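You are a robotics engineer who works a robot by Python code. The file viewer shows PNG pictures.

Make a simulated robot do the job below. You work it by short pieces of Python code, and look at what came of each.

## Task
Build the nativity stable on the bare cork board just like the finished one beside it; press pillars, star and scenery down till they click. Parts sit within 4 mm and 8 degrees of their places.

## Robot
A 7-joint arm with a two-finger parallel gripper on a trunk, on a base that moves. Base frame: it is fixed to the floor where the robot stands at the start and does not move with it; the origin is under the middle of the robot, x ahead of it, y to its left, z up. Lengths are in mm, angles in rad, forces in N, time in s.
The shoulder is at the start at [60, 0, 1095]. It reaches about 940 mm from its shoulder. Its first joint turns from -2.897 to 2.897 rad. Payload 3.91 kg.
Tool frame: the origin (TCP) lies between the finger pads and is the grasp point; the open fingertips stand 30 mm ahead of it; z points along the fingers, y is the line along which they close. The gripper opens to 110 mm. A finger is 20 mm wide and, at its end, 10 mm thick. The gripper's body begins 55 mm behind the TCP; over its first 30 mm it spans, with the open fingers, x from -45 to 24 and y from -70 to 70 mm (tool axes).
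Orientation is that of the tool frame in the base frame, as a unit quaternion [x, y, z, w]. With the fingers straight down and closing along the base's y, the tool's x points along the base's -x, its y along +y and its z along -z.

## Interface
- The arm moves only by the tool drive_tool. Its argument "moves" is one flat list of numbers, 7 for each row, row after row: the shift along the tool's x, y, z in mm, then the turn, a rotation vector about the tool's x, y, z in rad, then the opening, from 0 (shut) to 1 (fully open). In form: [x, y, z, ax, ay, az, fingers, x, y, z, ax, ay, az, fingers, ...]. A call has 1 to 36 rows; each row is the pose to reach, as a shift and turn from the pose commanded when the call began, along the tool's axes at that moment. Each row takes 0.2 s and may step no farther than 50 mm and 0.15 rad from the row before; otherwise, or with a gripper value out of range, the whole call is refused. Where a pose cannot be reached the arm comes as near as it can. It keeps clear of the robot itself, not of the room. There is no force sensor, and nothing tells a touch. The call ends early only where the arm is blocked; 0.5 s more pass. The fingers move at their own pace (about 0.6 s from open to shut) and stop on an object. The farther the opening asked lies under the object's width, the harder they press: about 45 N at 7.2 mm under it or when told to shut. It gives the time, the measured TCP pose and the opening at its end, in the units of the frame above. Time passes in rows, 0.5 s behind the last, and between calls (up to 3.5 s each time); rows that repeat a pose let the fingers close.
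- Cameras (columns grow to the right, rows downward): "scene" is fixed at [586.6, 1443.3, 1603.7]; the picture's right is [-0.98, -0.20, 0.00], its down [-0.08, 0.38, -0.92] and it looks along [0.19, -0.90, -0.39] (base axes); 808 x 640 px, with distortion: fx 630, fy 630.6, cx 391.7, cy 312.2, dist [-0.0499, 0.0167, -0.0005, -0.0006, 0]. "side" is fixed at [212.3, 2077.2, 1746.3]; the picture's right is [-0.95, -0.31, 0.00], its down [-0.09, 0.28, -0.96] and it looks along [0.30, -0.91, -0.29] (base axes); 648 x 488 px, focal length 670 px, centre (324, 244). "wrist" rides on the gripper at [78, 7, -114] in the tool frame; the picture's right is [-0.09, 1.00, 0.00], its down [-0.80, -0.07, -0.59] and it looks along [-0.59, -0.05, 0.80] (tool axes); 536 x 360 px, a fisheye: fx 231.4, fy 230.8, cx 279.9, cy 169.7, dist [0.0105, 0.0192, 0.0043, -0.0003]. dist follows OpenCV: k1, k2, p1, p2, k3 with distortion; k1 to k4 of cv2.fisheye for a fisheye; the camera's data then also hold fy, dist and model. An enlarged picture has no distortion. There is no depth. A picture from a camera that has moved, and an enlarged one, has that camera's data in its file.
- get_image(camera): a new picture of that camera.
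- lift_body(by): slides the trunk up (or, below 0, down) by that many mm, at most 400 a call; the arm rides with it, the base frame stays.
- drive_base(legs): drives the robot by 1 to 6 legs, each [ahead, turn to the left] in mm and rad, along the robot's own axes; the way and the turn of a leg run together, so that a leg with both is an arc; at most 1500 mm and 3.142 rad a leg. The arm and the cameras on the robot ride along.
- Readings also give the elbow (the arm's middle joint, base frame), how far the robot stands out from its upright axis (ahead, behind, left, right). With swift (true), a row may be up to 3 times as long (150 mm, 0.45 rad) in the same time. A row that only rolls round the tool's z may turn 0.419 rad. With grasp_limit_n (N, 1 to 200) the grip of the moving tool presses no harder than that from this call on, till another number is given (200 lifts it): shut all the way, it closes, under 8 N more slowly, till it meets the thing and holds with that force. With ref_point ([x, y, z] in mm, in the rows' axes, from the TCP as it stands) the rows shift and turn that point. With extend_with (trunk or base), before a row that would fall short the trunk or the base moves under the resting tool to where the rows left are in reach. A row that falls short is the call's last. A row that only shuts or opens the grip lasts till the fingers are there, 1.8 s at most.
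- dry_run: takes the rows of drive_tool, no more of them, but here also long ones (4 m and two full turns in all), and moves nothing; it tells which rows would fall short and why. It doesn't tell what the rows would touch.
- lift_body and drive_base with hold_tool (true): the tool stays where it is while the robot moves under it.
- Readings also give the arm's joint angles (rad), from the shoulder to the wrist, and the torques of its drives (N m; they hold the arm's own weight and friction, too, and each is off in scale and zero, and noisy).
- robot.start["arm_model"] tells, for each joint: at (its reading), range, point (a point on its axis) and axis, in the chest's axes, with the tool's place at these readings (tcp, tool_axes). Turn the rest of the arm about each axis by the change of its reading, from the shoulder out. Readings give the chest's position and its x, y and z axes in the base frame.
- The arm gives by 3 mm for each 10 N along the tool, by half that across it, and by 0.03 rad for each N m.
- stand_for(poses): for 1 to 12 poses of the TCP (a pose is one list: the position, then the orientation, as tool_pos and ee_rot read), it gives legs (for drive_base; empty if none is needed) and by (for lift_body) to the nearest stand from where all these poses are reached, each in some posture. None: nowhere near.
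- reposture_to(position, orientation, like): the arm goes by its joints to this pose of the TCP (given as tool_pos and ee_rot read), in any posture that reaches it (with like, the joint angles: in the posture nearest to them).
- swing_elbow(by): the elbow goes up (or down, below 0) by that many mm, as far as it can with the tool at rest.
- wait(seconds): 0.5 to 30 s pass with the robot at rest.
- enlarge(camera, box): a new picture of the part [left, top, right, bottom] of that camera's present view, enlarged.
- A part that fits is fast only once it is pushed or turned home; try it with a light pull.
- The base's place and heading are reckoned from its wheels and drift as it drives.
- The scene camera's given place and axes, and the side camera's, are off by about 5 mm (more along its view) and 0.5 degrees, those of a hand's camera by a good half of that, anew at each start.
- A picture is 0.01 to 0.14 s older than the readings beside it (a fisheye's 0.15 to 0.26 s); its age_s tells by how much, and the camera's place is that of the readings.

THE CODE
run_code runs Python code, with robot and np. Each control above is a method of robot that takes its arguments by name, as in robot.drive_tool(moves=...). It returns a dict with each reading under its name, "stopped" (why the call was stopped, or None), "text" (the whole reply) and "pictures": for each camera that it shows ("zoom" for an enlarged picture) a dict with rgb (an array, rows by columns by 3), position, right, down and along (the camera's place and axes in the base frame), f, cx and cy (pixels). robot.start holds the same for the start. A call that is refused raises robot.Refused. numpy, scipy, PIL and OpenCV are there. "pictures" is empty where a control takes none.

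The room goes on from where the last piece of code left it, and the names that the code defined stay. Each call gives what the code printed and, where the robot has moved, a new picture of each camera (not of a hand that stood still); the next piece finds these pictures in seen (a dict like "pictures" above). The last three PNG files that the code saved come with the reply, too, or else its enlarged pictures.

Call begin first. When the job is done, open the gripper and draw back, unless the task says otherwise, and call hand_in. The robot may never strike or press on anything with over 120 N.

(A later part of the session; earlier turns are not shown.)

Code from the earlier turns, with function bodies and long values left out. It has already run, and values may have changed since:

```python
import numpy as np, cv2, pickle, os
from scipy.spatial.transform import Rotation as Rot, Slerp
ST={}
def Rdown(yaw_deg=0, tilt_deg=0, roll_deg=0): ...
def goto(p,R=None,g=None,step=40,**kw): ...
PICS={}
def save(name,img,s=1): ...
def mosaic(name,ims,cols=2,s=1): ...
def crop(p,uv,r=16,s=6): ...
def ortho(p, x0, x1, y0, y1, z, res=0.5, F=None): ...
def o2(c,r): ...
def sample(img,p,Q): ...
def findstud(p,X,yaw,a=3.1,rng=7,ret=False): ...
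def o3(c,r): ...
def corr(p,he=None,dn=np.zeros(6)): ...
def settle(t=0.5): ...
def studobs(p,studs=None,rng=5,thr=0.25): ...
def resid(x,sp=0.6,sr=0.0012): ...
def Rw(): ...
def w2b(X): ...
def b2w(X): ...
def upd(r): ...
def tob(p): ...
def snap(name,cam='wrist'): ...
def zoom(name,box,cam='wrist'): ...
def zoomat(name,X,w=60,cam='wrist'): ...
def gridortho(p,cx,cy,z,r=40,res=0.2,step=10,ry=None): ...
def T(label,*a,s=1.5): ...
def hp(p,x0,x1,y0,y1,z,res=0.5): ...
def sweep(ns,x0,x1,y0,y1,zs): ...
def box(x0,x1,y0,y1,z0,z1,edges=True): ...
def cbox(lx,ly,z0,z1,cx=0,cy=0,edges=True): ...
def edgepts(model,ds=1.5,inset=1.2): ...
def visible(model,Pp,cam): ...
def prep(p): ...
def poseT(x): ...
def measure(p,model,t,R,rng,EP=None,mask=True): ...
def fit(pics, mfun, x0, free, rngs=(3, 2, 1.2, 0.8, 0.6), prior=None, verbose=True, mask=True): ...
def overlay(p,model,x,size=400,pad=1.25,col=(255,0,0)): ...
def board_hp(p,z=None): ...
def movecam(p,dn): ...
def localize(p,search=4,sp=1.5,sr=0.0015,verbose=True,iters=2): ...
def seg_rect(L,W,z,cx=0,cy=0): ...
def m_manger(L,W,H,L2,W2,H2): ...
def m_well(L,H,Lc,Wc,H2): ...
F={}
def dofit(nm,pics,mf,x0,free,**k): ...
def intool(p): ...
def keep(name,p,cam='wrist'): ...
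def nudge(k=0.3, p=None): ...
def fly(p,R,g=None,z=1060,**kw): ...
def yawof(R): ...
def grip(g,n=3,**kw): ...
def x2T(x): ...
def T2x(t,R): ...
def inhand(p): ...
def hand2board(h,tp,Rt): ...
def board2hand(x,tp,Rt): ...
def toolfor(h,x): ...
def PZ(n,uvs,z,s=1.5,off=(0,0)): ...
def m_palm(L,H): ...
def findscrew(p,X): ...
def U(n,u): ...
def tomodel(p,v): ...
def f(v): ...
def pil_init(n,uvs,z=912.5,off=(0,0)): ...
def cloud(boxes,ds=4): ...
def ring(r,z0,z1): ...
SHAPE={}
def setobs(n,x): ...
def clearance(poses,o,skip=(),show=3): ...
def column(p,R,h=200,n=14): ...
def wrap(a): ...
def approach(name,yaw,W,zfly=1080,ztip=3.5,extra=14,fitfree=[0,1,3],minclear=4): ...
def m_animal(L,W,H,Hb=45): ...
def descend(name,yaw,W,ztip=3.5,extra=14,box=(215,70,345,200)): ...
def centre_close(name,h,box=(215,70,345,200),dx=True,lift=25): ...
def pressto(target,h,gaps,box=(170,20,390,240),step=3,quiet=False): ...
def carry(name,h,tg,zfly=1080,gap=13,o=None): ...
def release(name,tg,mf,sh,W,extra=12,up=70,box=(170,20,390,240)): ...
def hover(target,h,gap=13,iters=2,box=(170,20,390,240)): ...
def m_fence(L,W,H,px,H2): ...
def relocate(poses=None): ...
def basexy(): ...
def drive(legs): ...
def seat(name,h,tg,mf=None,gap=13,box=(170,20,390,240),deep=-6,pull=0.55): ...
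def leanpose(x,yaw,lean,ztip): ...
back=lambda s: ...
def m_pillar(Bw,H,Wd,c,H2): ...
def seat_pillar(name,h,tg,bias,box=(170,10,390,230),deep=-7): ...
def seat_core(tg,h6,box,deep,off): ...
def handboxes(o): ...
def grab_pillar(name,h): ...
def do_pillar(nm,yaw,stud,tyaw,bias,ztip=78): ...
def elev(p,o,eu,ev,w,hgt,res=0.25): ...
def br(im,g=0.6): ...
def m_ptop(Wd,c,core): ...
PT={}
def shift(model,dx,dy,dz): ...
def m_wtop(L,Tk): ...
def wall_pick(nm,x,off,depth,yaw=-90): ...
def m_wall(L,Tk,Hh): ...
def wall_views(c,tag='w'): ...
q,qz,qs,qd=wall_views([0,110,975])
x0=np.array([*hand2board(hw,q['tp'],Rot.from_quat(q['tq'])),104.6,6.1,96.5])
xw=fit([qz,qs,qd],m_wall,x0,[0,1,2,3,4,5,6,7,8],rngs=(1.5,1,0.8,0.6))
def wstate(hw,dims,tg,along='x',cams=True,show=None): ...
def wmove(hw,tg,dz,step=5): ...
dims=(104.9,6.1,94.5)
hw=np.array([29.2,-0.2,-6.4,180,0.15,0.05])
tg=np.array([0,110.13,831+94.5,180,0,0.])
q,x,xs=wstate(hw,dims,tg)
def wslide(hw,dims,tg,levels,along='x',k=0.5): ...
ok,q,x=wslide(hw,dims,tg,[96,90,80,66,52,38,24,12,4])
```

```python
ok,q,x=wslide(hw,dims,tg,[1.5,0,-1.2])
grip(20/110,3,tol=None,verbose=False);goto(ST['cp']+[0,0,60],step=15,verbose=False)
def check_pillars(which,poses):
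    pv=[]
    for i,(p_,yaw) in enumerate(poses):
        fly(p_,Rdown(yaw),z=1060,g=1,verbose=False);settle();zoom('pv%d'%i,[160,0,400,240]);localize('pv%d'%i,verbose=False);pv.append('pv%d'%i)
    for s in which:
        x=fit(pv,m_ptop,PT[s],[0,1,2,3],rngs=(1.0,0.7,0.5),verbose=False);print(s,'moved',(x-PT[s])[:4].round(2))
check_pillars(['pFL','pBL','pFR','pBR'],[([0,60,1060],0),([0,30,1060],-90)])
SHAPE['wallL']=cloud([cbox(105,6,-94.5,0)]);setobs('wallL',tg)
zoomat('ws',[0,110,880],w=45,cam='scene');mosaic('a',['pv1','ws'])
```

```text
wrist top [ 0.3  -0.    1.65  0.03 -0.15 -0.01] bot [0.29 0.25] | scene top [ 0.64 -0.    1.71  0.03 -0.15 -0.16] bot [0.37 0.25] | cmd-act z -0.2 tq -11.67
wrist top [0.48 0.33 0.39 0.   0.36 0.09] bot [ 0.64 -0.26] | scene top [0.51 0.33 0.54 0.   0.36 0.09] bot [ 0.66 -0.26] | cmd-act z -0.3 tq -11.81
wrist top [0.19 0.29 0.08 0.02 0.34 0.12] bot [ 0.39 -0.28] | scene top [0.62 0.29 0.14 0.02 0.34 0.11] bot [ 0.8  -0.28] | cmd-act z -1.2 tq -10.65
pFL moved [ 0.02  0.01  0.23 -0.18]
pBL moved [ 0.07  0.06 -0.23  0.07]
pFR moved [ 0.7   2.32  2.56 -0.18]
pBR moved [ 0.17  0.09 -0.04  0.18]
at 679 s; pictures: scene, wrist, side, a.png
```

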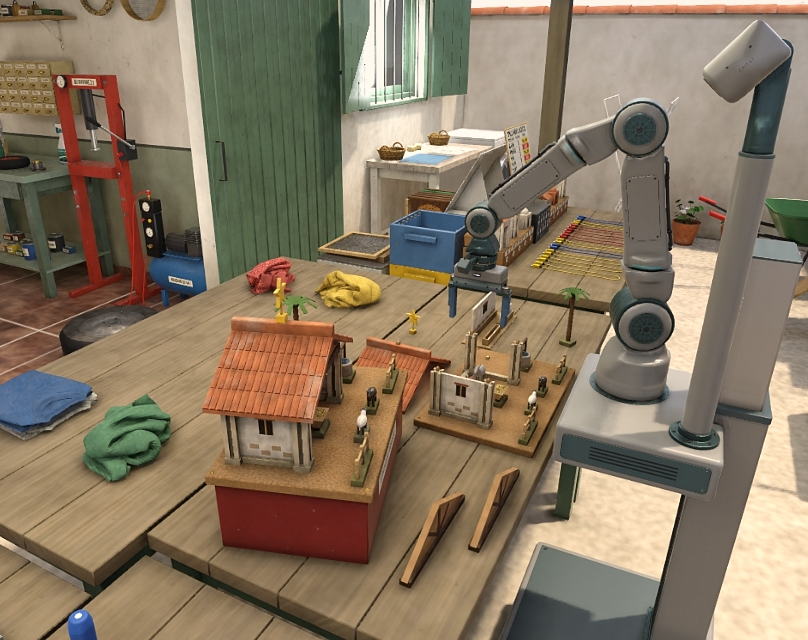

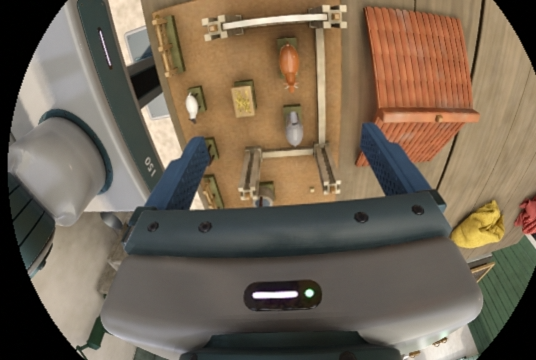

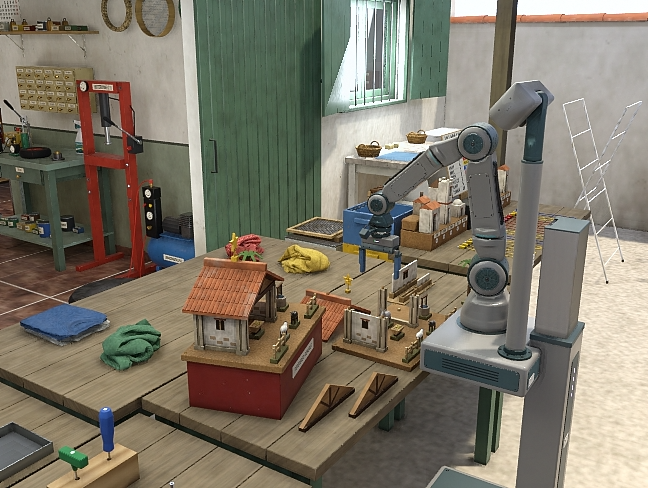

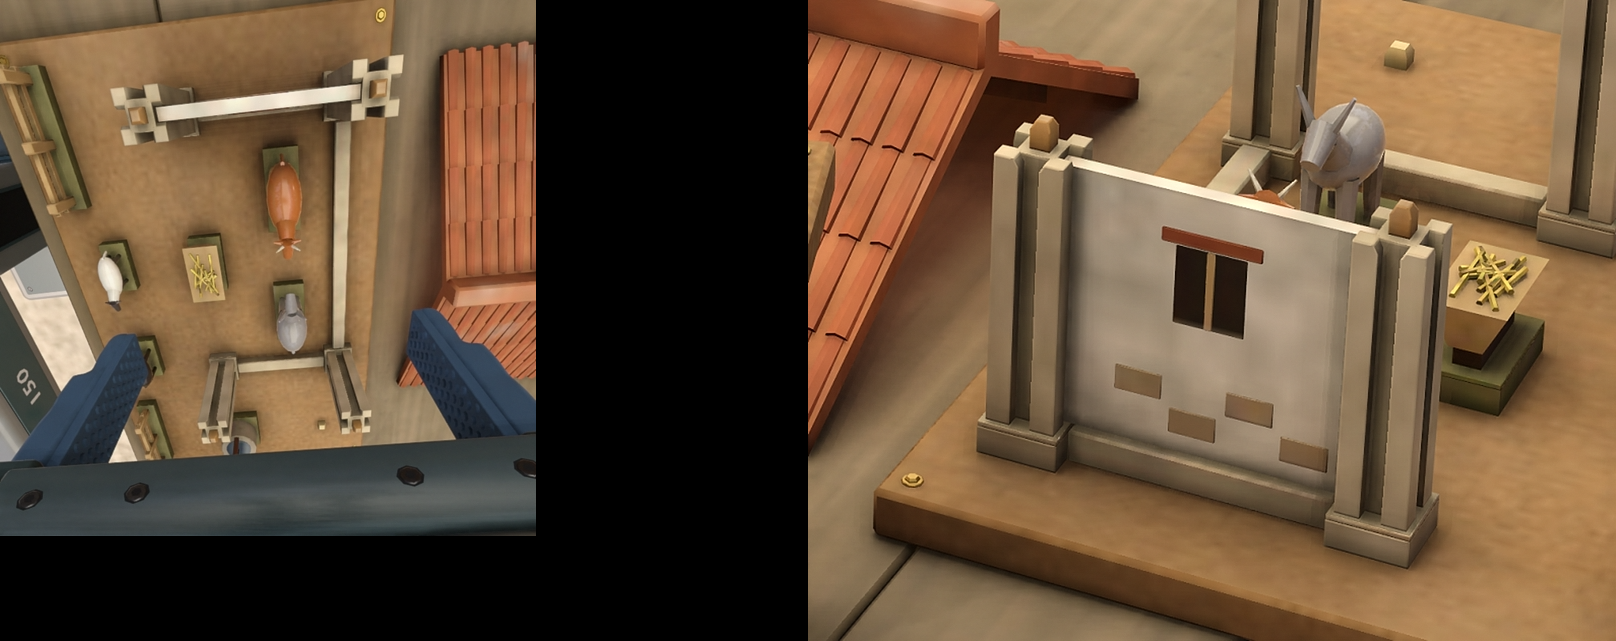

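```python
x=F['wallBt'][1];gp=np.array([x[0],x[1]+38,x[2]+5])
clearance(column(gp,Rdown(-90)),24,skip=['wallB'])
fly(gp+[0,0,45],Rdown(-90),g=24/110,z=1060);settle();q=zoom('w1',[190,10,370,190]);nudge(0.5,q)
x1=fit([q],m_wtop,x,[0,1,3]);x1[1]=x[1]
h=wall_pick('wallB',x1,38,25)
goto(ST['cp']+[0,0,60],step=25)
hw=np.array([38,-0.25,-6,180,0,0.]);dims=(204.7,6.1,94.5);tg=np.array([60.03,-0.05,831+94.5,90,0,0.])
p_,R_=toolfor(hw,tg);print(p_,yawof(R_))
fly(p_+[0,0,118],R_,z=1080)
settle();q=zoom('wa',[170,10,390,230]);q=localize('wa');qz=movecam(zoom('wb',[200,10,360,170]),q['dn'])
qs=zoomat('ws',[60,0,985],w=55,cam='scene');qd=zoomat('wd',[60,0,985],w=42,cam='side')
x0=np.array([*hand2board(hw,q['tp'],Rot.from_quat(q['tq'])),*dims]);print(x0)
xw=fit([qz,qs,qd],m_wall,x0,[0,1,2,3,4,5,6],rngs=(2.5,1.5,1,0.8,0.6))
print('in hand',board2hand(xw[:6],q['tp'],Rot.from_quat(q['tq'])))
mosaic('a',[overlay(qs,m_wall,xw,600,1.2),overlay(qz,m_wall,xw,600,1.0),overlay(qd,m_wall,xw,600,1.2)],cols=3)
```

```text
clear [('wallR', (53.0, 'tip-1')), ('rack', (54.3, 'tip-1')), ('star', (136.1, 'body'))]
t 682.7 p [ 135.643 -393.55   950.807] err [ 0.39  -0.767 -1.77 ] rerr(deg) [0.16 0.02 0.1 ] open 23.8 q [0.473, 0.855, -0.38, 1.356, 0.344, 0.998, 0.665]
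fit [ 134.88 -429.41  902.58   90.01    0.      0.    204.59    6.33] n [168] med 0.06
t 684.1 p [ 133.623 -394.51   907.407] err [-1.253 -1.727 -0.17 ] rerr(deg) [ 0.34 -0.12  0.17] open 23.8 q [0.483, 0.913, -0.361, 1.382, 0.365, 0.915, 0.646]
fit [ 36.94   0.41  -4.67 179.79  -0.     0.  ] n [123] med 0.09
t 686.2 p [ 134.116 -393.651  905.807] err [-0.906 -0.498 -1.509] rerr(deg) [ 0.05  0.05 -0.11] open 5.2 q [0.482, 0.915, -0.363, 1.381, 0.367, 0.916, 0.654]
t 687.8 p [ 134.959 -393.32   939.307] err [-0.063 -0.167 -0.009] rerr(deg) [ 0.21  0.07 -0.18] open 5.2 q [0.475, 0.867, -0.375, 1.37, 0.351, 0.972, 0.665]
t 688.8 p [ 133.722 -393.343 1000.907] err [-1.3   -0.19   1.591] rerr(deg) [ 0.05  0.05 -0.18] open 5.2 q [0.464, 0.789, -0.4, 1.332, 0.321, 1.087, 0.688]
[ 60.28  37.95 931.5 ] -90.00000000000001
t 692.5 p [  60.076   39.117 1048.907] err [-0.204  1.167 -0.593] rerr(deg) [ 0.05  0.25 -0.41] open 5.2 q [-0.354, 0.222, -0.288, 2.082, 0.082, 0.853, 1.616]
loc n 252 d [ 0.37 -0.22 -0.52] [ 0.11 -0.01  0.02] med px 0.07
[  61.134   -0.216 1043.072   89.576    0.254   -0.004  204.7      6.1     94.5  ]
fit [  61.09    0.23 1043.72   89.65   -0.15    0.43  205.57    6.1    94.5 ] n [120, 480, 499] med 0.1
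in hand [  37.558   -0.299   -5.353 -179.928   -0.402    0.436]
at 693 s; pictures: scene, wrist, side, a.png
```

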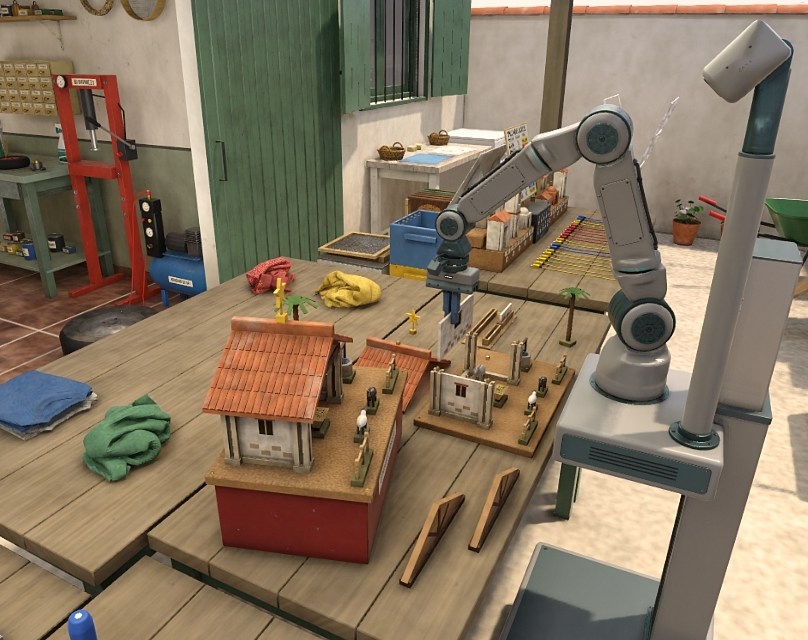

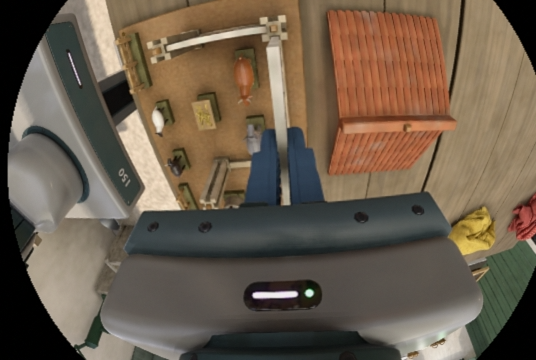

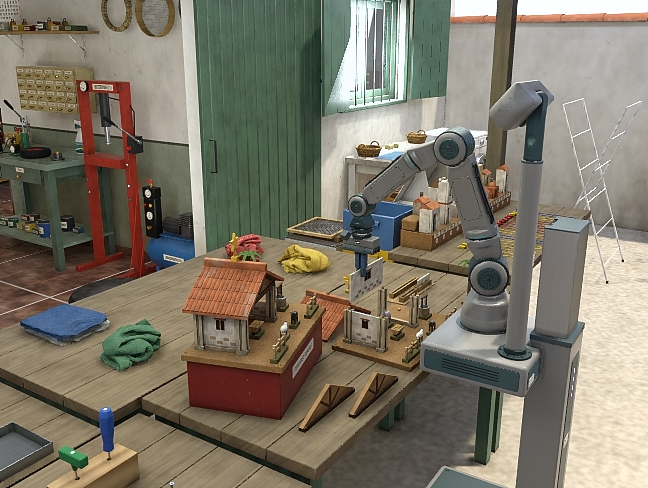

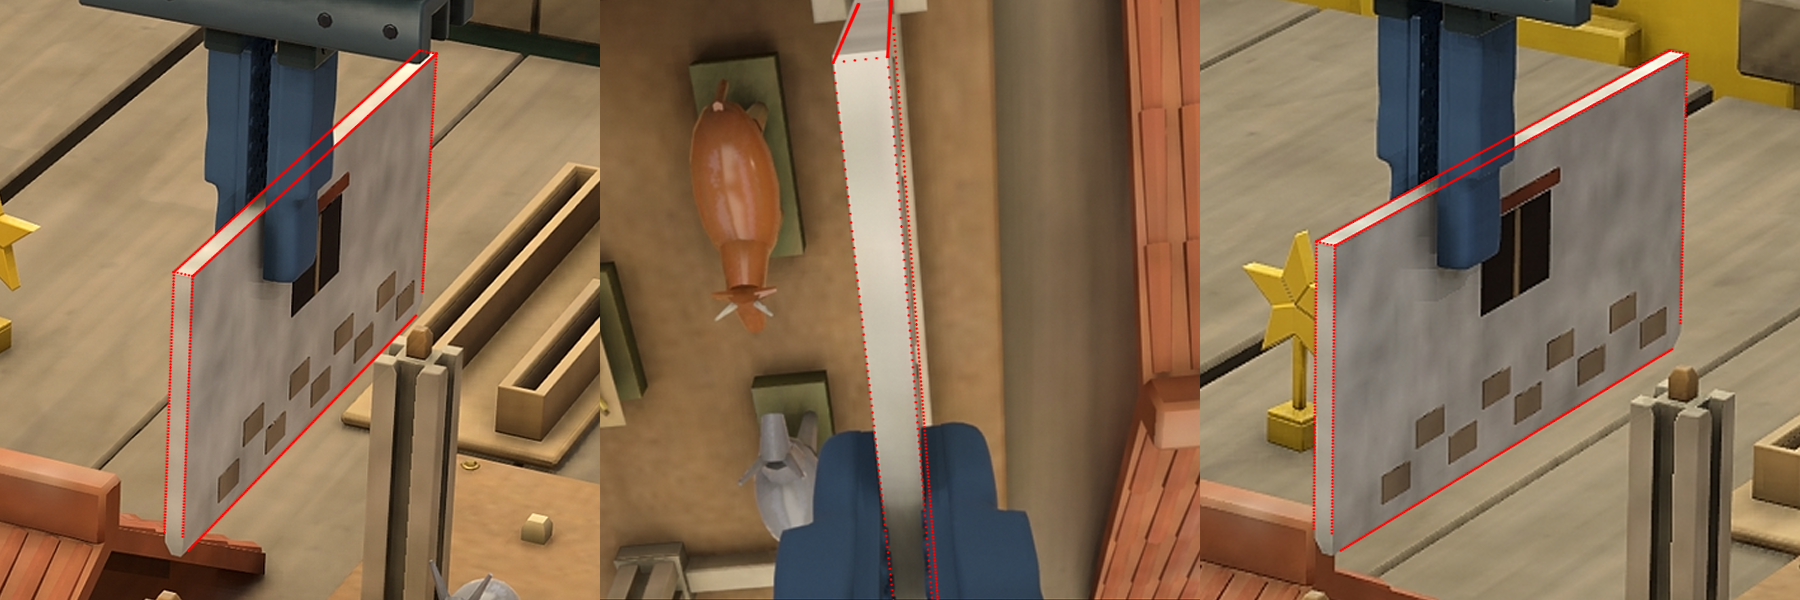

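```python
dims=(204.9,6.1,94.5)
xw=fit([qz,qs,qd],m_wall,[*xw[:6],*dims],[0,1,2,3,4,5],rngs=(1,0.8,0.6));h1=board2hand(xw[:6],q['tp'],Rot.from_quat(q['tq']));print(h1)
mw=m_wall(*dims)+[((a*dims[0]/2,-3,-89.5),(a*dims[0]/2,3,-89.5)) for a in(1,-1)]
qe=zoom('we',[235,15,305,85]);qi=inhand(qe)
h2=fit([qi,inhand(qz)],mw,h1,[0,1,3,4,5],rngs=(1.5,1,0.7,0.5))
im0=overlay(qi,mw,h2,536,1.0)
hw=(h1+h2)/2;hw[3]=180+wrap(h1[3]-180)/2+wrap(h2[3]-180)/2;print(hw)
nudge(1,q);wmove(hw,tg,108);q,x,xs=wstate(hw,dims,tg,'y');nudge(0.7,q)
wmove(hw,tg,102);q,x,xs=wstate(hw,dims,tg,'y')
zoom('we2',[235,15,305,85]);zoomat('s1',[60,100,935],w=25,cam='scene');zoomat('s2',[60,-100,935],w=25,cam='scene')
mosaic('a',[im0,'we2',cv2.resize(PICS['s1']['rgb'],(677,536))[:,70:606],cv2.resize(PICS['s2']['rgb'],(677,536))[:,70:606]],cols=4,s=0.85)
```

```text
fit [  61.01    0.48 1043.79   89.57   -0.15    0.5   204.9     6.1    94.5 ] n [119, 477, 495] med 0.1
[ 37.3    -0.387  -5.278 179.994  -0.405   0.505]
fit [ 36.51  -0.35  -5.28 180.02  -0.25   0.27] n [63, 131] med 0.02
[ 36.905  -0.367  -5.278 180.009  -0.328   0.389]
wrist top [  0.44   0.45 108.19   0.09  -0.1    0.37] bot [ 0.6  -0.16] | scene top [  0.32   0.45 108.19   0.15  -0.36   0.37] bot [ 0.91 -0.16] | cmd-act z 0.0 tq -11.8
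wrist top [  0.26  -0.   101.06   0.06   0.14  -0.16] bot [0.03 0.26] | scene top [  0.27  -0.   101.06   0.18  -0.11  -0.16] bot [0.44 0.26] | cmd-act z 0.8 tq -12.45
at 696 s; pictures: scene, wrist, side, a.png
```

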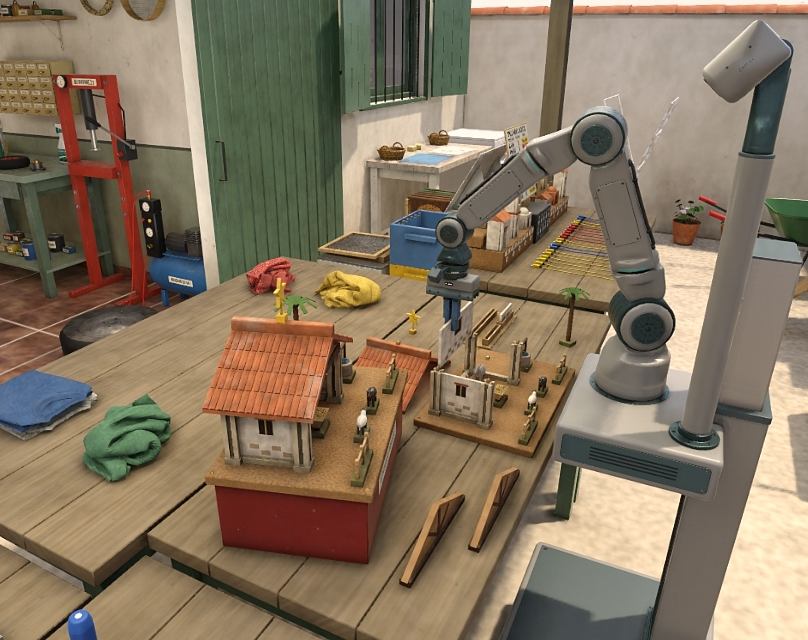

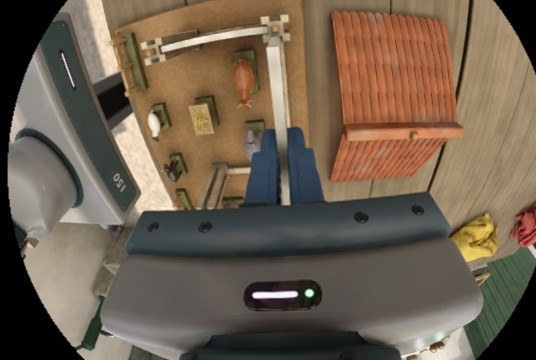

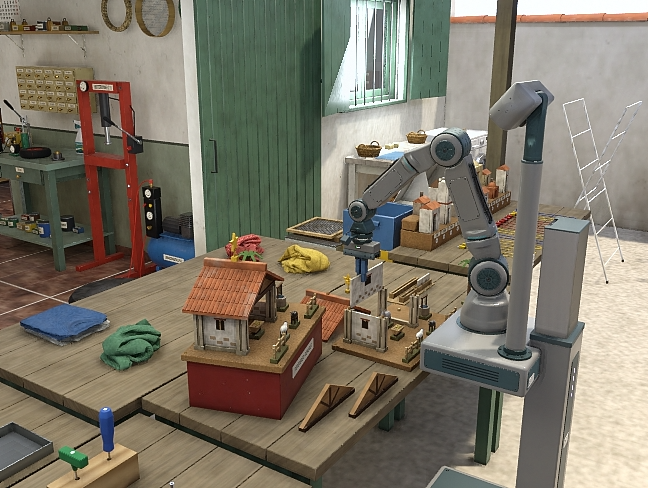

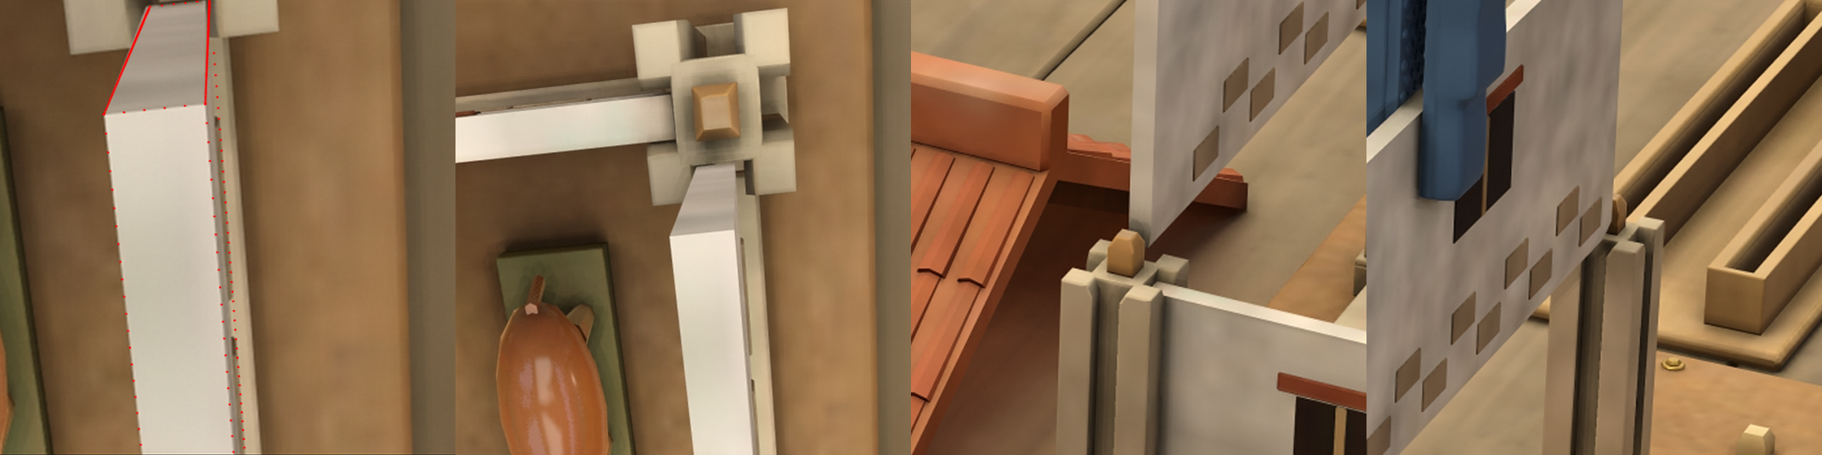

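```python
hw=h2.copy();hw[4]=-0.35;hw[3]=180.05
nudge(0.5,q)
ok,q,x=wslide(hw,dims,tg,[101,96,90],'y')
zoom('we2',[255,15,305,65])
if ok: ok,q,x=wslide(hw,dims,tg,[80,66,52,38,24,12,4],'y')
zoom('we3',[255,15,305,65])
mosaic('a',['we2','we3'],s=0.8)
```

```text
wrist top [  0.24   0.75 101.03   0.13  -0.12   0.14] bot [0.43 0.51] | scene top [  0.21   0.75 101.03   0.28  -0.36   0.14] bot [0.8  0.51] | cmd-act z 0.1 tq -12.22
wrist top [ 0.07 -0.51 95.98  0.12 -0.11  0.15] bot [ 0.25 -0.77] | scene top [ 0.04 -0.51 95.98  0.25 -0.37  0.15] bot [ 0.65 -0.76] | cmd-act z 0.1 tq -12.5
wrist top [ 0.34 -0.35 89.92  0.08 -0.04 -0.16] bot [ 0.4 -0.1] | scene top [ 0.28 -0.35 89.92  0.21 -0.26 -0.16] bot [ 0.7  -0.09] | cmd-act z -0.0 tq -12.52
wrist top [ 0.33  0.24 79.37  0.1   0.01 -0.16] bot [0.32 0.5 ] | scene top [ 0.18  0.24 79.37  0.22 -0.28 -0.16] bot [0.64 0.5 ] | cmd-act z 0.5 tq -12.96
wrist top [-0.28  0.14 66.09  0.04 -0.16 -0.17] bot [-0.03  0.42] | scene top [-0.34  0.14 66.09  0.12 -0.46 -0.17] bot [0.42 0.42] | cmd-act z -0.2 tq -12.69
wrist top [ 0.12  0.61 52.    0.08  0.   -0.06] bot [0.11 0.72] | scene top [ 0.15  0.61 52.    0.15 -0.31 -0.06] bot [0.66 0.72] | cmd-act z -0.0 tq -13.56
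wrist top [ 0.04 -0.01 38.15  0.09 -0.02 -0.09] bot [0.08 0.14] | scene top [ 0.08 -0.01 38.15  0.12 -0.37 -0.09] bot [0.69 0.14] | cmd-act z -0.2 tq -13.96
wrist top [ 0.14 -0.14 24.12  0.04  0.07  0.04] bot [ 0.03 -0.21] | scene top [ 0.12 -0.14 24.12  0.1  -0.26  0.04] bot [ 0.56 -0.21] | cmd-act z -0.1 tq -14.28
wrist top [ 0.13 -0.28 12.29  0.03  0.09  0.03] bot [-0.01 -0.32] | scene top [ 0.12 -0.28 12.29  0.13 -0.23  0.03] bot [ 0.49 -0.32] | cmd-act z -0.3 tq -14.32
wrist top [ 0.21 -0.03  4.25  0.04  0.11  0.06] bot [ 0.03 -0.14] | scene top [ 0.16 -0.03  4.25  0.08 -0.22  0.06] bot [ 0.53 -0.14] | cmd-act z -0.2 tq -14.52
at 710 s; pictures: scene, wrist, side, a.png
```

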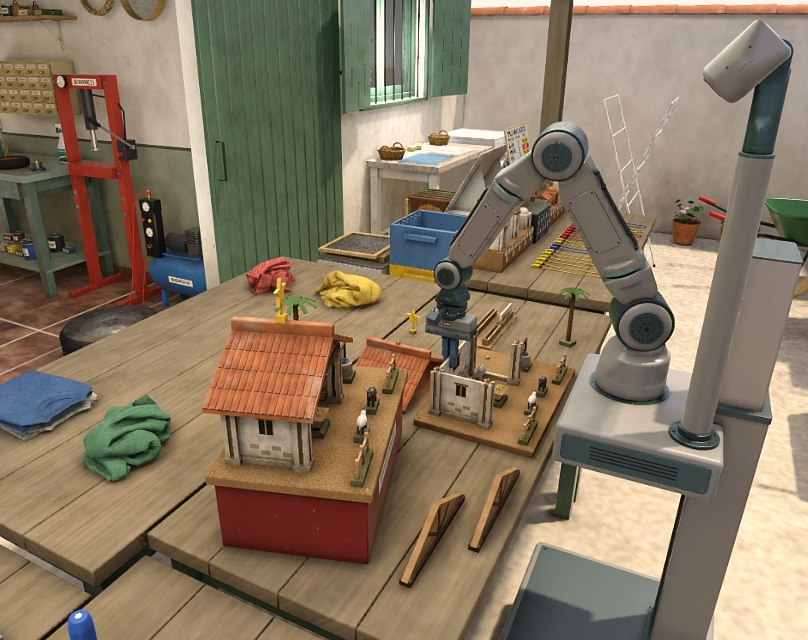

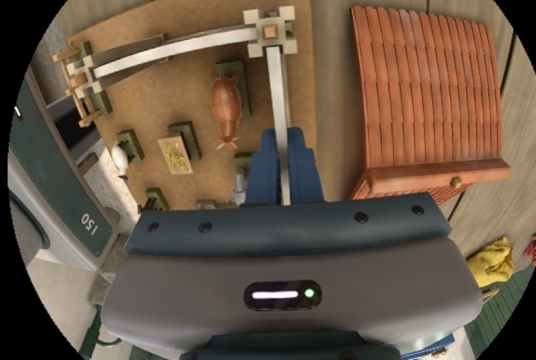

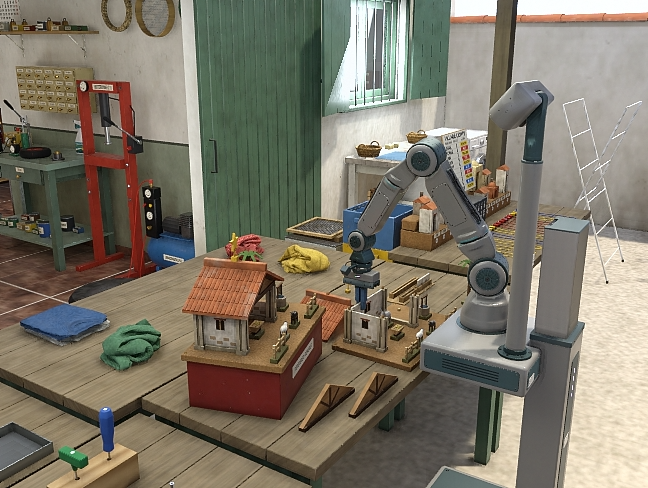

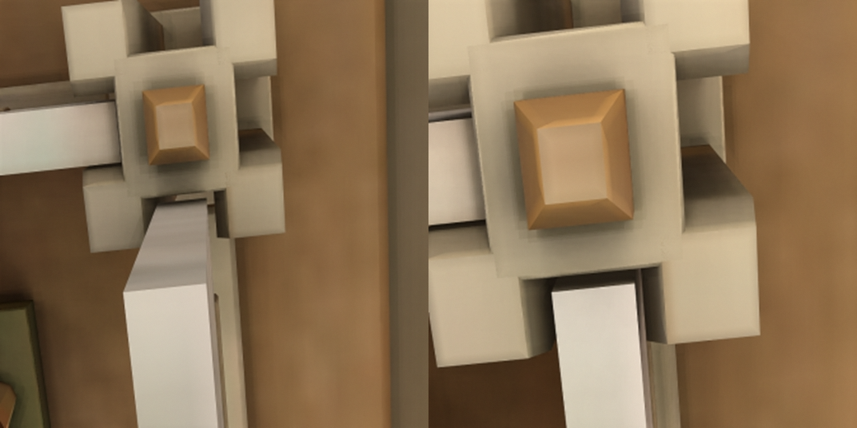

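```python
ok,q,x=wslide(hw,dims,tg,[1.5,0,-1.2],'y')
grip(20/110,3,tol=None,verbose=False);goto(ST['cp']+[0,0,60],step=15,verbose=False)
SHAPE['wallB']=cloud([cbox(205,6,-94.5,0)]);setobs('wallB',tg)
x=F['wallRt'][1].copy();x[6]=104.9;x[0]=85.2;x[1]=-495.7;gp=np.array([x[0],x[1],x[2]+30-17])
clearance(column(gp,Rdown(-90)),24,skip=['wallR'])
fly(gp+[0,0,45],Rdown(-90),g=24/110,z=1040);settle();q=zoom('w1',[190,10,370,190]);nudge(0.5,q)
x1=fit([q],lambda L,Tk:[cbox(L,Tk,-25,0,edges='nobot')],x,[0,1,3]);im0=overlay(q,[cbox(104.9,6,-25,0)],x1[:6],500,1.1)
h=wall_pick('wallR',x1,0,17)
goto(ST['cp']+[0,0,60],step=25)
hw=np.array([0,-0.25,-13.5,180,0,0.]);dims=(104.9,6.1,45);tg=np.array([0,-110.2,831+45,180,0,0.])
p_,R_=toolfor(hw,tg);print(p_,yawof(R_));clearance(column(p_,R_),20,skip=['wallR'],show=5)
fly(p_+[0,0,118],R_,z=1040)
settle();q=zoom('wa',[170,10,390,230]);q=localize('wa');qz=movecam(zoom('wb',[200,10,360,170]),q['dn'])
qs=zoomat('ws',[0,-110,965],w=55,cam='scene');qd=zoomat('wd',[0,-110,965],w=42,cam='side')
x0=np.array([*hand2board(hw,q['tp'],Rot.from_quat(q['tq'])),*dims]);print(x0)
xw=fit([qz,qs,qd],m_wall,x0,[0,1,2,3,4,5,6,8],rngs=(2.5,1.5,1,0.8,0.6))
print('in hand',board2hand(xw[:6],q['tp'],Rot.from_quat(q['tq'])))
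mosaic('a',[overlay(qs,m_wall,xw,600,1.3),overlay(qz,m_wall,xw,600,1.0),overlay(qd,m_wall,xw,600,1.3)],cols=3)
```

```text
wrist top [-0.16 -0.56  1.64  0.03 -0.1   0.  ] bot [ 0.   -0.56] | scene top [-0.22 -0.56  1.64  0.12 -0.52  0.  ] bot [ 0.64 -0.56] | cmd-act z -0.1 tq -14.11
wrist top [ 0.02 -0.4   0.88  0.03 -0.    0.01] bot [ 0.02 -0.42] | scene top [-0.1  -0.4   0.88  0.12 -0.37  0.01] bot [ 0.51 -0.42] | cmd-act z -0.9 tq -14.08
wrist top [ 0.18 -0.42  0.75  0.03  0.07  0.01] bot [ 0.06 -0.44] | scene top [ 0.08 -0.42  0.75  0.13 -0.32  0.01] bot [ 0.61 -0.44] | cmd-act z -1.9 tq -12.32
BINDS or seated at 0.7546703399904118
clear [('rack', (13.4, 'tip+1')), ('palm', (92.6, 'body')), ('star', (209.9, 'cam'))]
t 720.0 p [  81.083 -496.027  912.807] err [-4.117 -0.327  1.114] rerr(deg) [-0.04  0.32 -0.41] open 23.9 q [0.679, 0.991, -0.367, 1.199, 0.354, 1.016, 0.517]
Traceback (most recent call last):
  File "code85", line 7, in <module>
    fly(gp+[0,0,45],Rdown(-90),g=24/110,z=1040);settle();q=zoom('w1',[190,10,370,190]);nudge(0.5,q)
    ~~~^^^^^^^^^^^^^^^^^^^^^^^^^^^^^^^^^^^^^^^^
MoveErr: pose error 4.3 mm 0.009 rad
at 720 s; pictures: scene, wrist, side, 1625_zoom.png, 1629_zoom.png, 1631_zoom.png
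```

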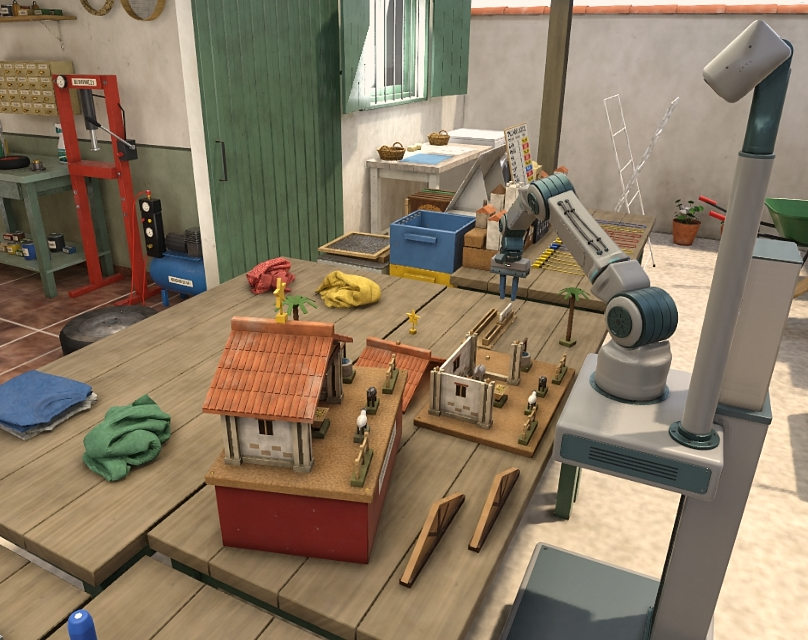

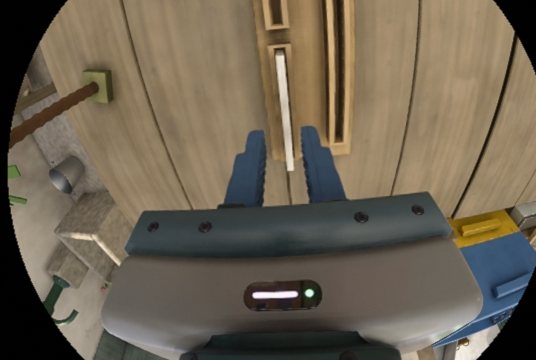

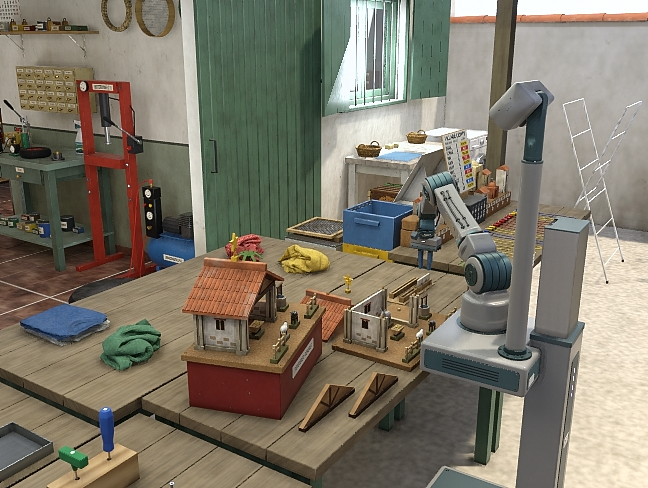

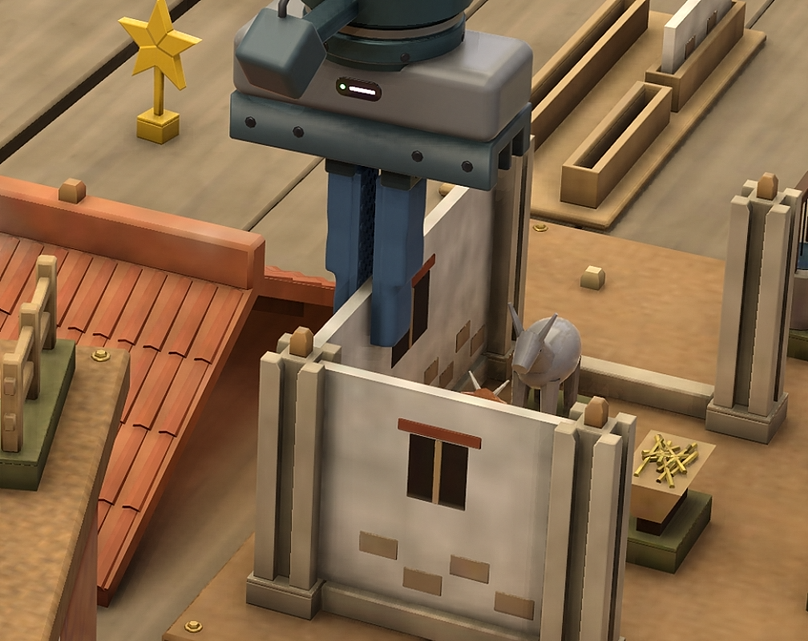

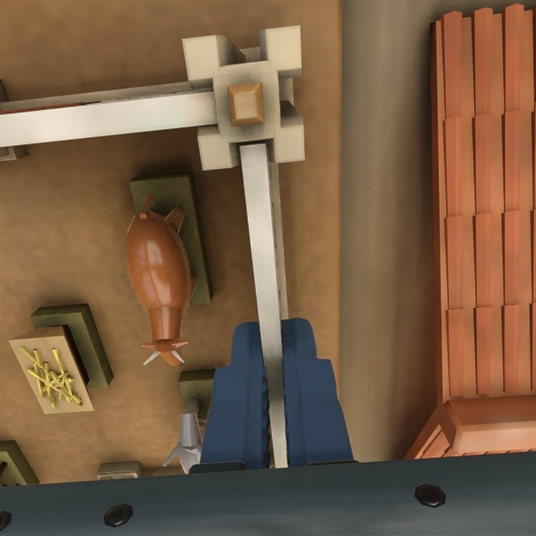

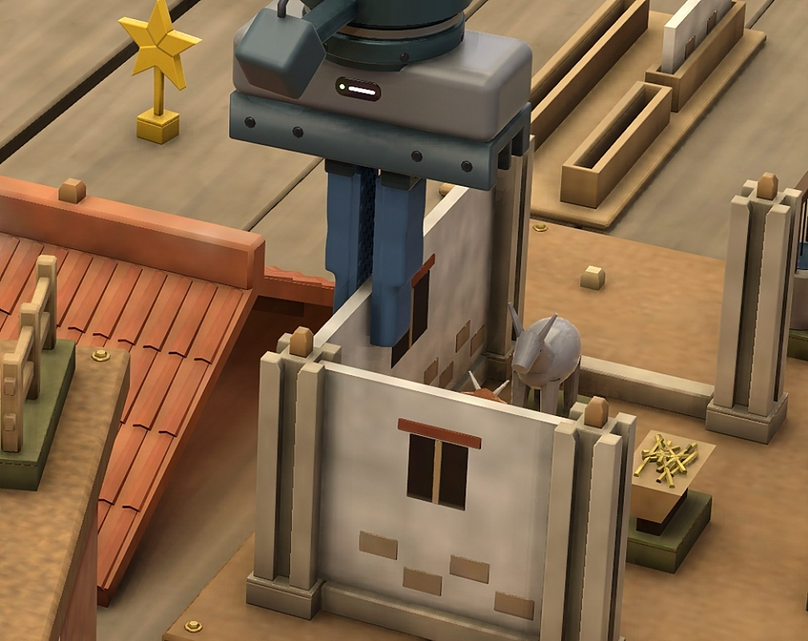

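```python
settle();q=zoom('w1',[190,10,370,190]);nudge(0.8,q)
goto(gp+[0,0,45],Rdown(-90));settle();q=zoom('w1',[190,10,370,190]);nudge(0.5,q)
x1=fit([q],lambda L,Tk:[cbox(L,Tk,-25,0,edges='nobot')],x,[0,1,3]);im0=overlay(q,[cbox(104.9,6,-25,0)],x1[:6],500,1.1)
h=wall_pick('wallR',x1,0,17)
goto(ST['cp']+[0,0,60],step=25)
hw=np.array([0,-0.25,-13.5,180,0,0.]);dims=(104.9,6.1,45);tg=np.array([0,-110.2,831+45,180,0,0.])
p_,R_=toolfor(hw,tg);print(p_,yawof(R_));clearance(column(p_,R_),20,skip=['wallR'],show=5)
fly(p_+[0,0,118],R_,z=1040,tol=6)
settle();q=zoom('wa',[170,10,390,230]);q=localize('wa');qz=movecam(zoom('wb',[200,10,360,170]),q['dn'])
qs=zoomat('ws',[0,-110,965],w=55,cam='scene');qd=zoomat('wd',[0,-110,965],w=42,cam='side')
x0=np.array([*hand2board(hw,q['tp'],Rot.from_quat(q['tq'])),*dims]);print(x0)
xw=fit([qz,qs,qd],m_wall,x0,[0,1,2,3,4,5,6,8],rngs=(2.5,1.5,1,0.8,0.6))
print('in hand',board2hand(xw[:6],q['tp'],Rot.from_quat(q['tq'])))
mosaic('a',[overlay(qs,m_wall,xw,600,1.3),overlay(qz,m_wall,xw,600,1.0),overlay(qd,m_wall,xw,600,1.3)],cols=3)
```

```text
t 721.0 p [  84.892 -494.791  911.507] err [-0.308  0.909 -0.186] rerr(deg) [ 0.11 -0.23  0.  ] open 23.9 q [0.681, 0.993, -0.36, 1.197, 0.36, 1.012, 0.508]
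fit [  85.19 -495.22  853.69   89.93    0.      0.    104.9     6.4 ] n [161] med 0.06
t 722.7 p [  84.822 -494.914  866.307] err [-0.37   0.31  -0.386] rerr(deg) [ 0.11 -0.23  0.  ] open 23.9 q [0.689, 1.061, -0.342, 1.197, 0.374, 0.942, 0.499]
fit [ -0.06  -0.36 -12.72 179.97   0.57   0.  ] n [152] med 0.11
t 724.8 p [  84.016 -494.614  867.007] err [-0.933  0.776  0.592] rerr(deg) [ 0.04 -0.13  0.03] open 4.9 q [0.691, 1.058, -0.34, 1.203, 0.375, 0.941, 0.497]
t 726.4 p [  82.972 -494.585  898.807] err [-1.976  0.805  0.392] rerr(deg) [ 0.04 -0.13  0.03] open 4.9 q [0.684, 1.011, -0.353, 1.201, 0.361, 0.99, 0.506]
t 727.4 p [  83.729 -493.552  958.507] err [-1.219  1.838  0.092] rerr(deg) [ 0.04 -0.13  0.03] open 4.9 q [0.674, 0.925, -0.372, 1.189, 0.339, 1.087, 0.52]
[   0.   -109.95  889.5 ] 0.0
clear [('donkey', (0.0, 'fing+1')), ('pil3', (19.5, 'plug')), ('pil1', (25.8, 'body')), ('sills', (28.8, 'tip-1')), ('wallB', (31.0, 'plug'))]
t 731.4 p [  -2.247 -108.239 1005.807] err [-2.247  1.711 -1.693] rerr(deg) [-0.02  0.11 -0.17] open 4.9 q [0.283, 0.182, -0.028, 2.288, 0.01, 0.675, -0.302]
loc n 297 d [ 0.8  -0.48 -0.02] [ 0.02 -0.01 -0.  ] med px 0.08
[  -2.092 -109.53   992.818  179.946   -0.057   -0.078  104.9      6.1     45.   ]
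fit [  -2.21 -109.67  992.48  179.75    0.26    0.07  105.07    6.1    44.58] n [131, 242, 229] med 0.07
in hand [ -0.113  -0.394 -13.833 179.802   0.321   0.148]
at 732 s; pictures: scene, wrist, side, a.png
```

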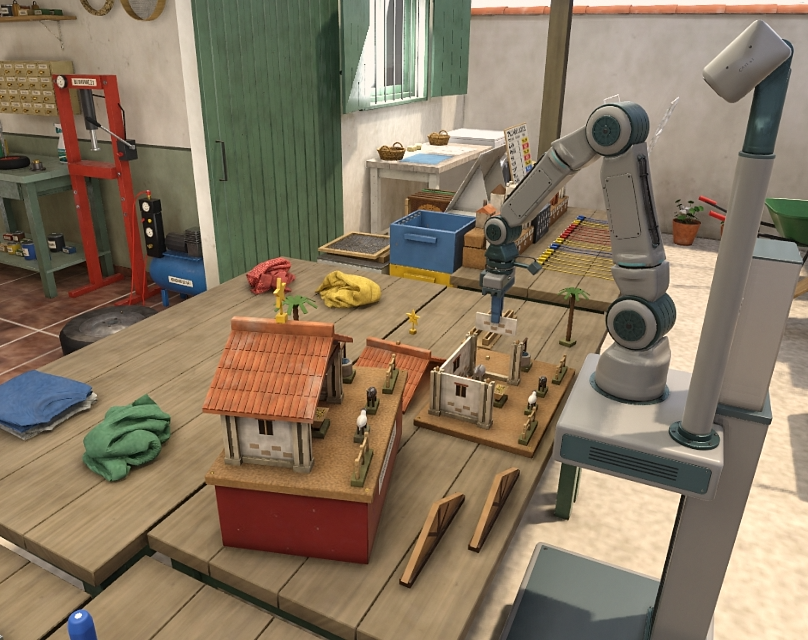

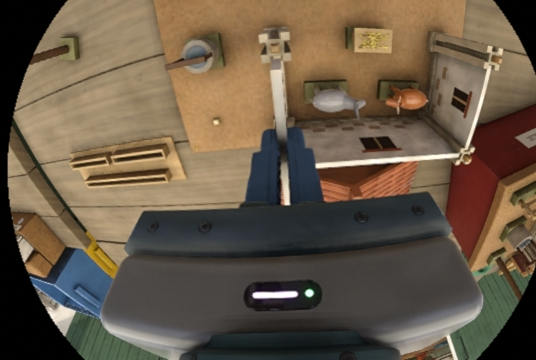

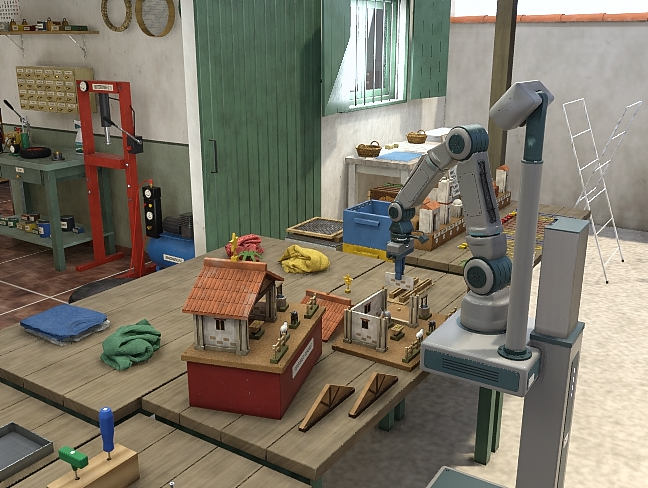

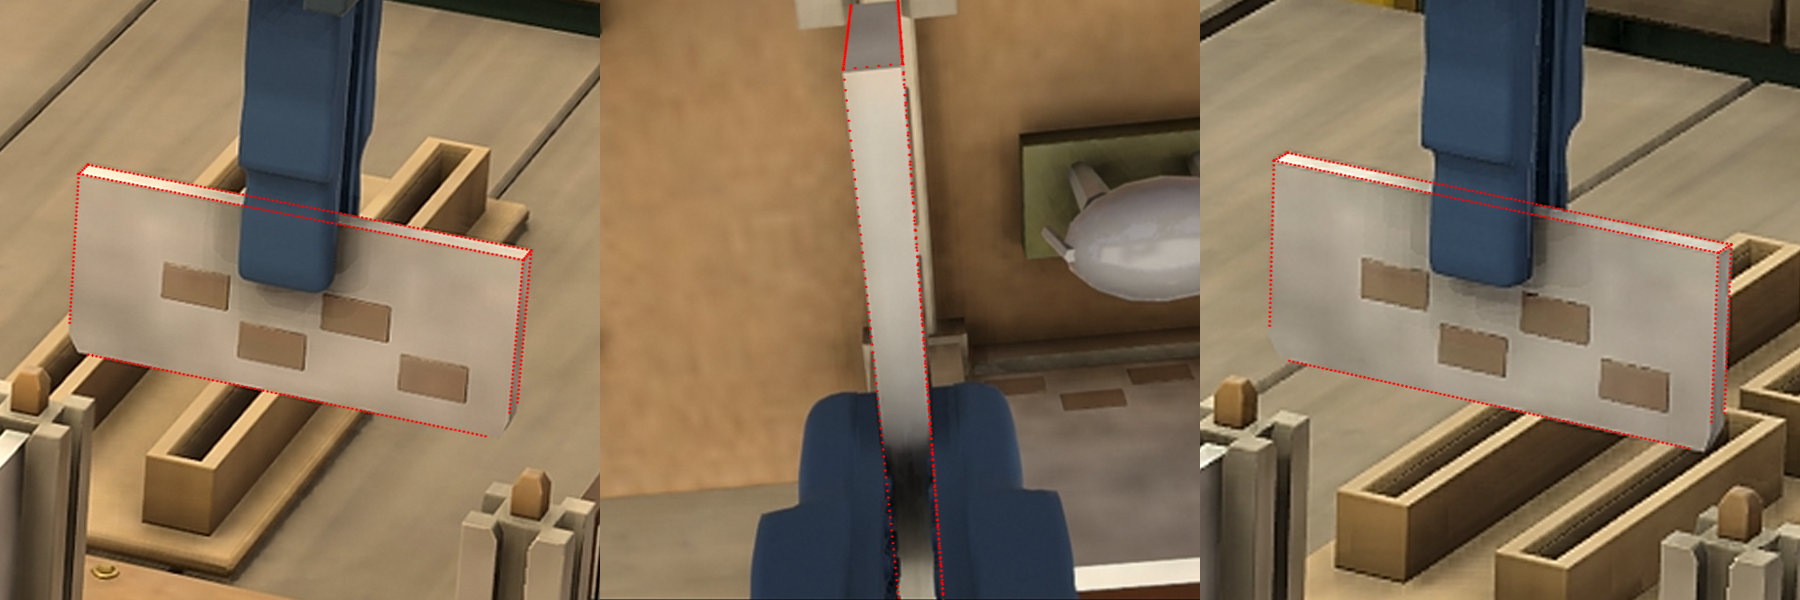

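```python
hw=board2hand(xw[:6],q['tp'],Rot.from_quat(q['tq']));hw[3]=179.9;hw[4]=0.2;dims=(104.9,6.1,44.6);tg[2]=831.3+44.6
def wstate(hw,dims,tg,along='x',cams=False,show=None):
    settle();q=zoom('wa',[170,10,390,230]);q=localize('wa',verbose=False);assert q['loc']
    x=hand2board(hw,q['tp'],Rot.from_quat(q['tq']));t,R=poseT(x);b=t+R.apply([0,0,-dims[2]])-tg[:3]
    e=x-tg;e[3]=wrap(e[3])
    print('top',e.round(2),'bot',b[:2].round(2),'cmd-act z %.1f'%(ST['cp'][2]-q['tp'][2]))
    return q,x,x
nudge(1,q);wmove(hw,tg,108);q,x,xs=wstate(hw,dims,tg);nudge(0.7,q)
ok,q,x=wslide(hw,dims,tg,[103,100.5,96,90])
zoom('we2',[255,30,305,80])
if ok: ok,q,x=wslide(hw,dims,tg,[80,66,52,38,24,12,4,1.5,0,-1.2])
zoom('we3',[190,30,370,210]);zoomat('ws',[0,-110,870],w=55,cam='side')
mosaic('a',['we2','we3','ws'],cols=3,s=0.9)
```

```text
top [  0.04  -0.04 107.91  -0.16   0.15   0.08] bot [ 0.1  -0.16] cmd-act z 0.1
top [  0.06   0.13 103.13   0.35   0.15   0.05] bot [0.1  0.01] cmd-act z -0.1
top [  0.07   0.15 100.93   0.34   0.17   0.09] bot [0.14 0.02] cmd-act z -0.4
top [ 0.25  0.26 96.29 -0.15  0.17  0.06] bot [0.3  0.13] cmd-act z -0.3
top [ 0.36  0.19 89.97 -0.16  0.14  0.08] bot [0.42 0.08] cmd-act z 0.0
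top [-0.51 -0.29 80.03 -0.15 -0.3  -0.14] bot [-0.62 -0.06] cmd-act z -0.0
top [ 0.   -0.   66.14  0.08 -0.07 -0.03] bot [-0.02  0.05] cmd-act z -0.1
top [ 0.31 -0.09 51.85  0.08 -0.09 -0.06] bot [ 0.27 -0.02] cmd-act z 0.2
top [ 0.23  0.17 38.11  0.05 -0.06 -0.05] bot [0.19 0.22] cmd-act z -0.1
top [-0.49 -0.19 23.74  0.09 -0.05 -0.05] bot [-0.53 -0.15] cmd-act z 0.3
top [-0.12 -0.17 12.15  0.08 -0.04 -0.08] bot [-0.18 -0.14] cmd-act z -0.1
top [ 0.3  -0.17  3.5   0.08 -0.05 -0.02] bot [ 0.28 -0.12] cmd-act z 0.5
top [ 0.38 -0.15  1.36  0.08 -0.07 -0.07] bot [ 0.33 -0.1 ] cmd-act z 0.1
top [-0.12  0.44  0.65 -0.03  0.36  0.03] bot [-0.09  0.17] cmd-act z -0.6
top [-0.14  0.43  0.62 -0.01  0.38  0.04] bot [-0.11  0.14] cmd-act z -1.8
BINDS or seated at 0.6190745190710913
at 752 s; pictures: scene, wrist, side, a.png
```

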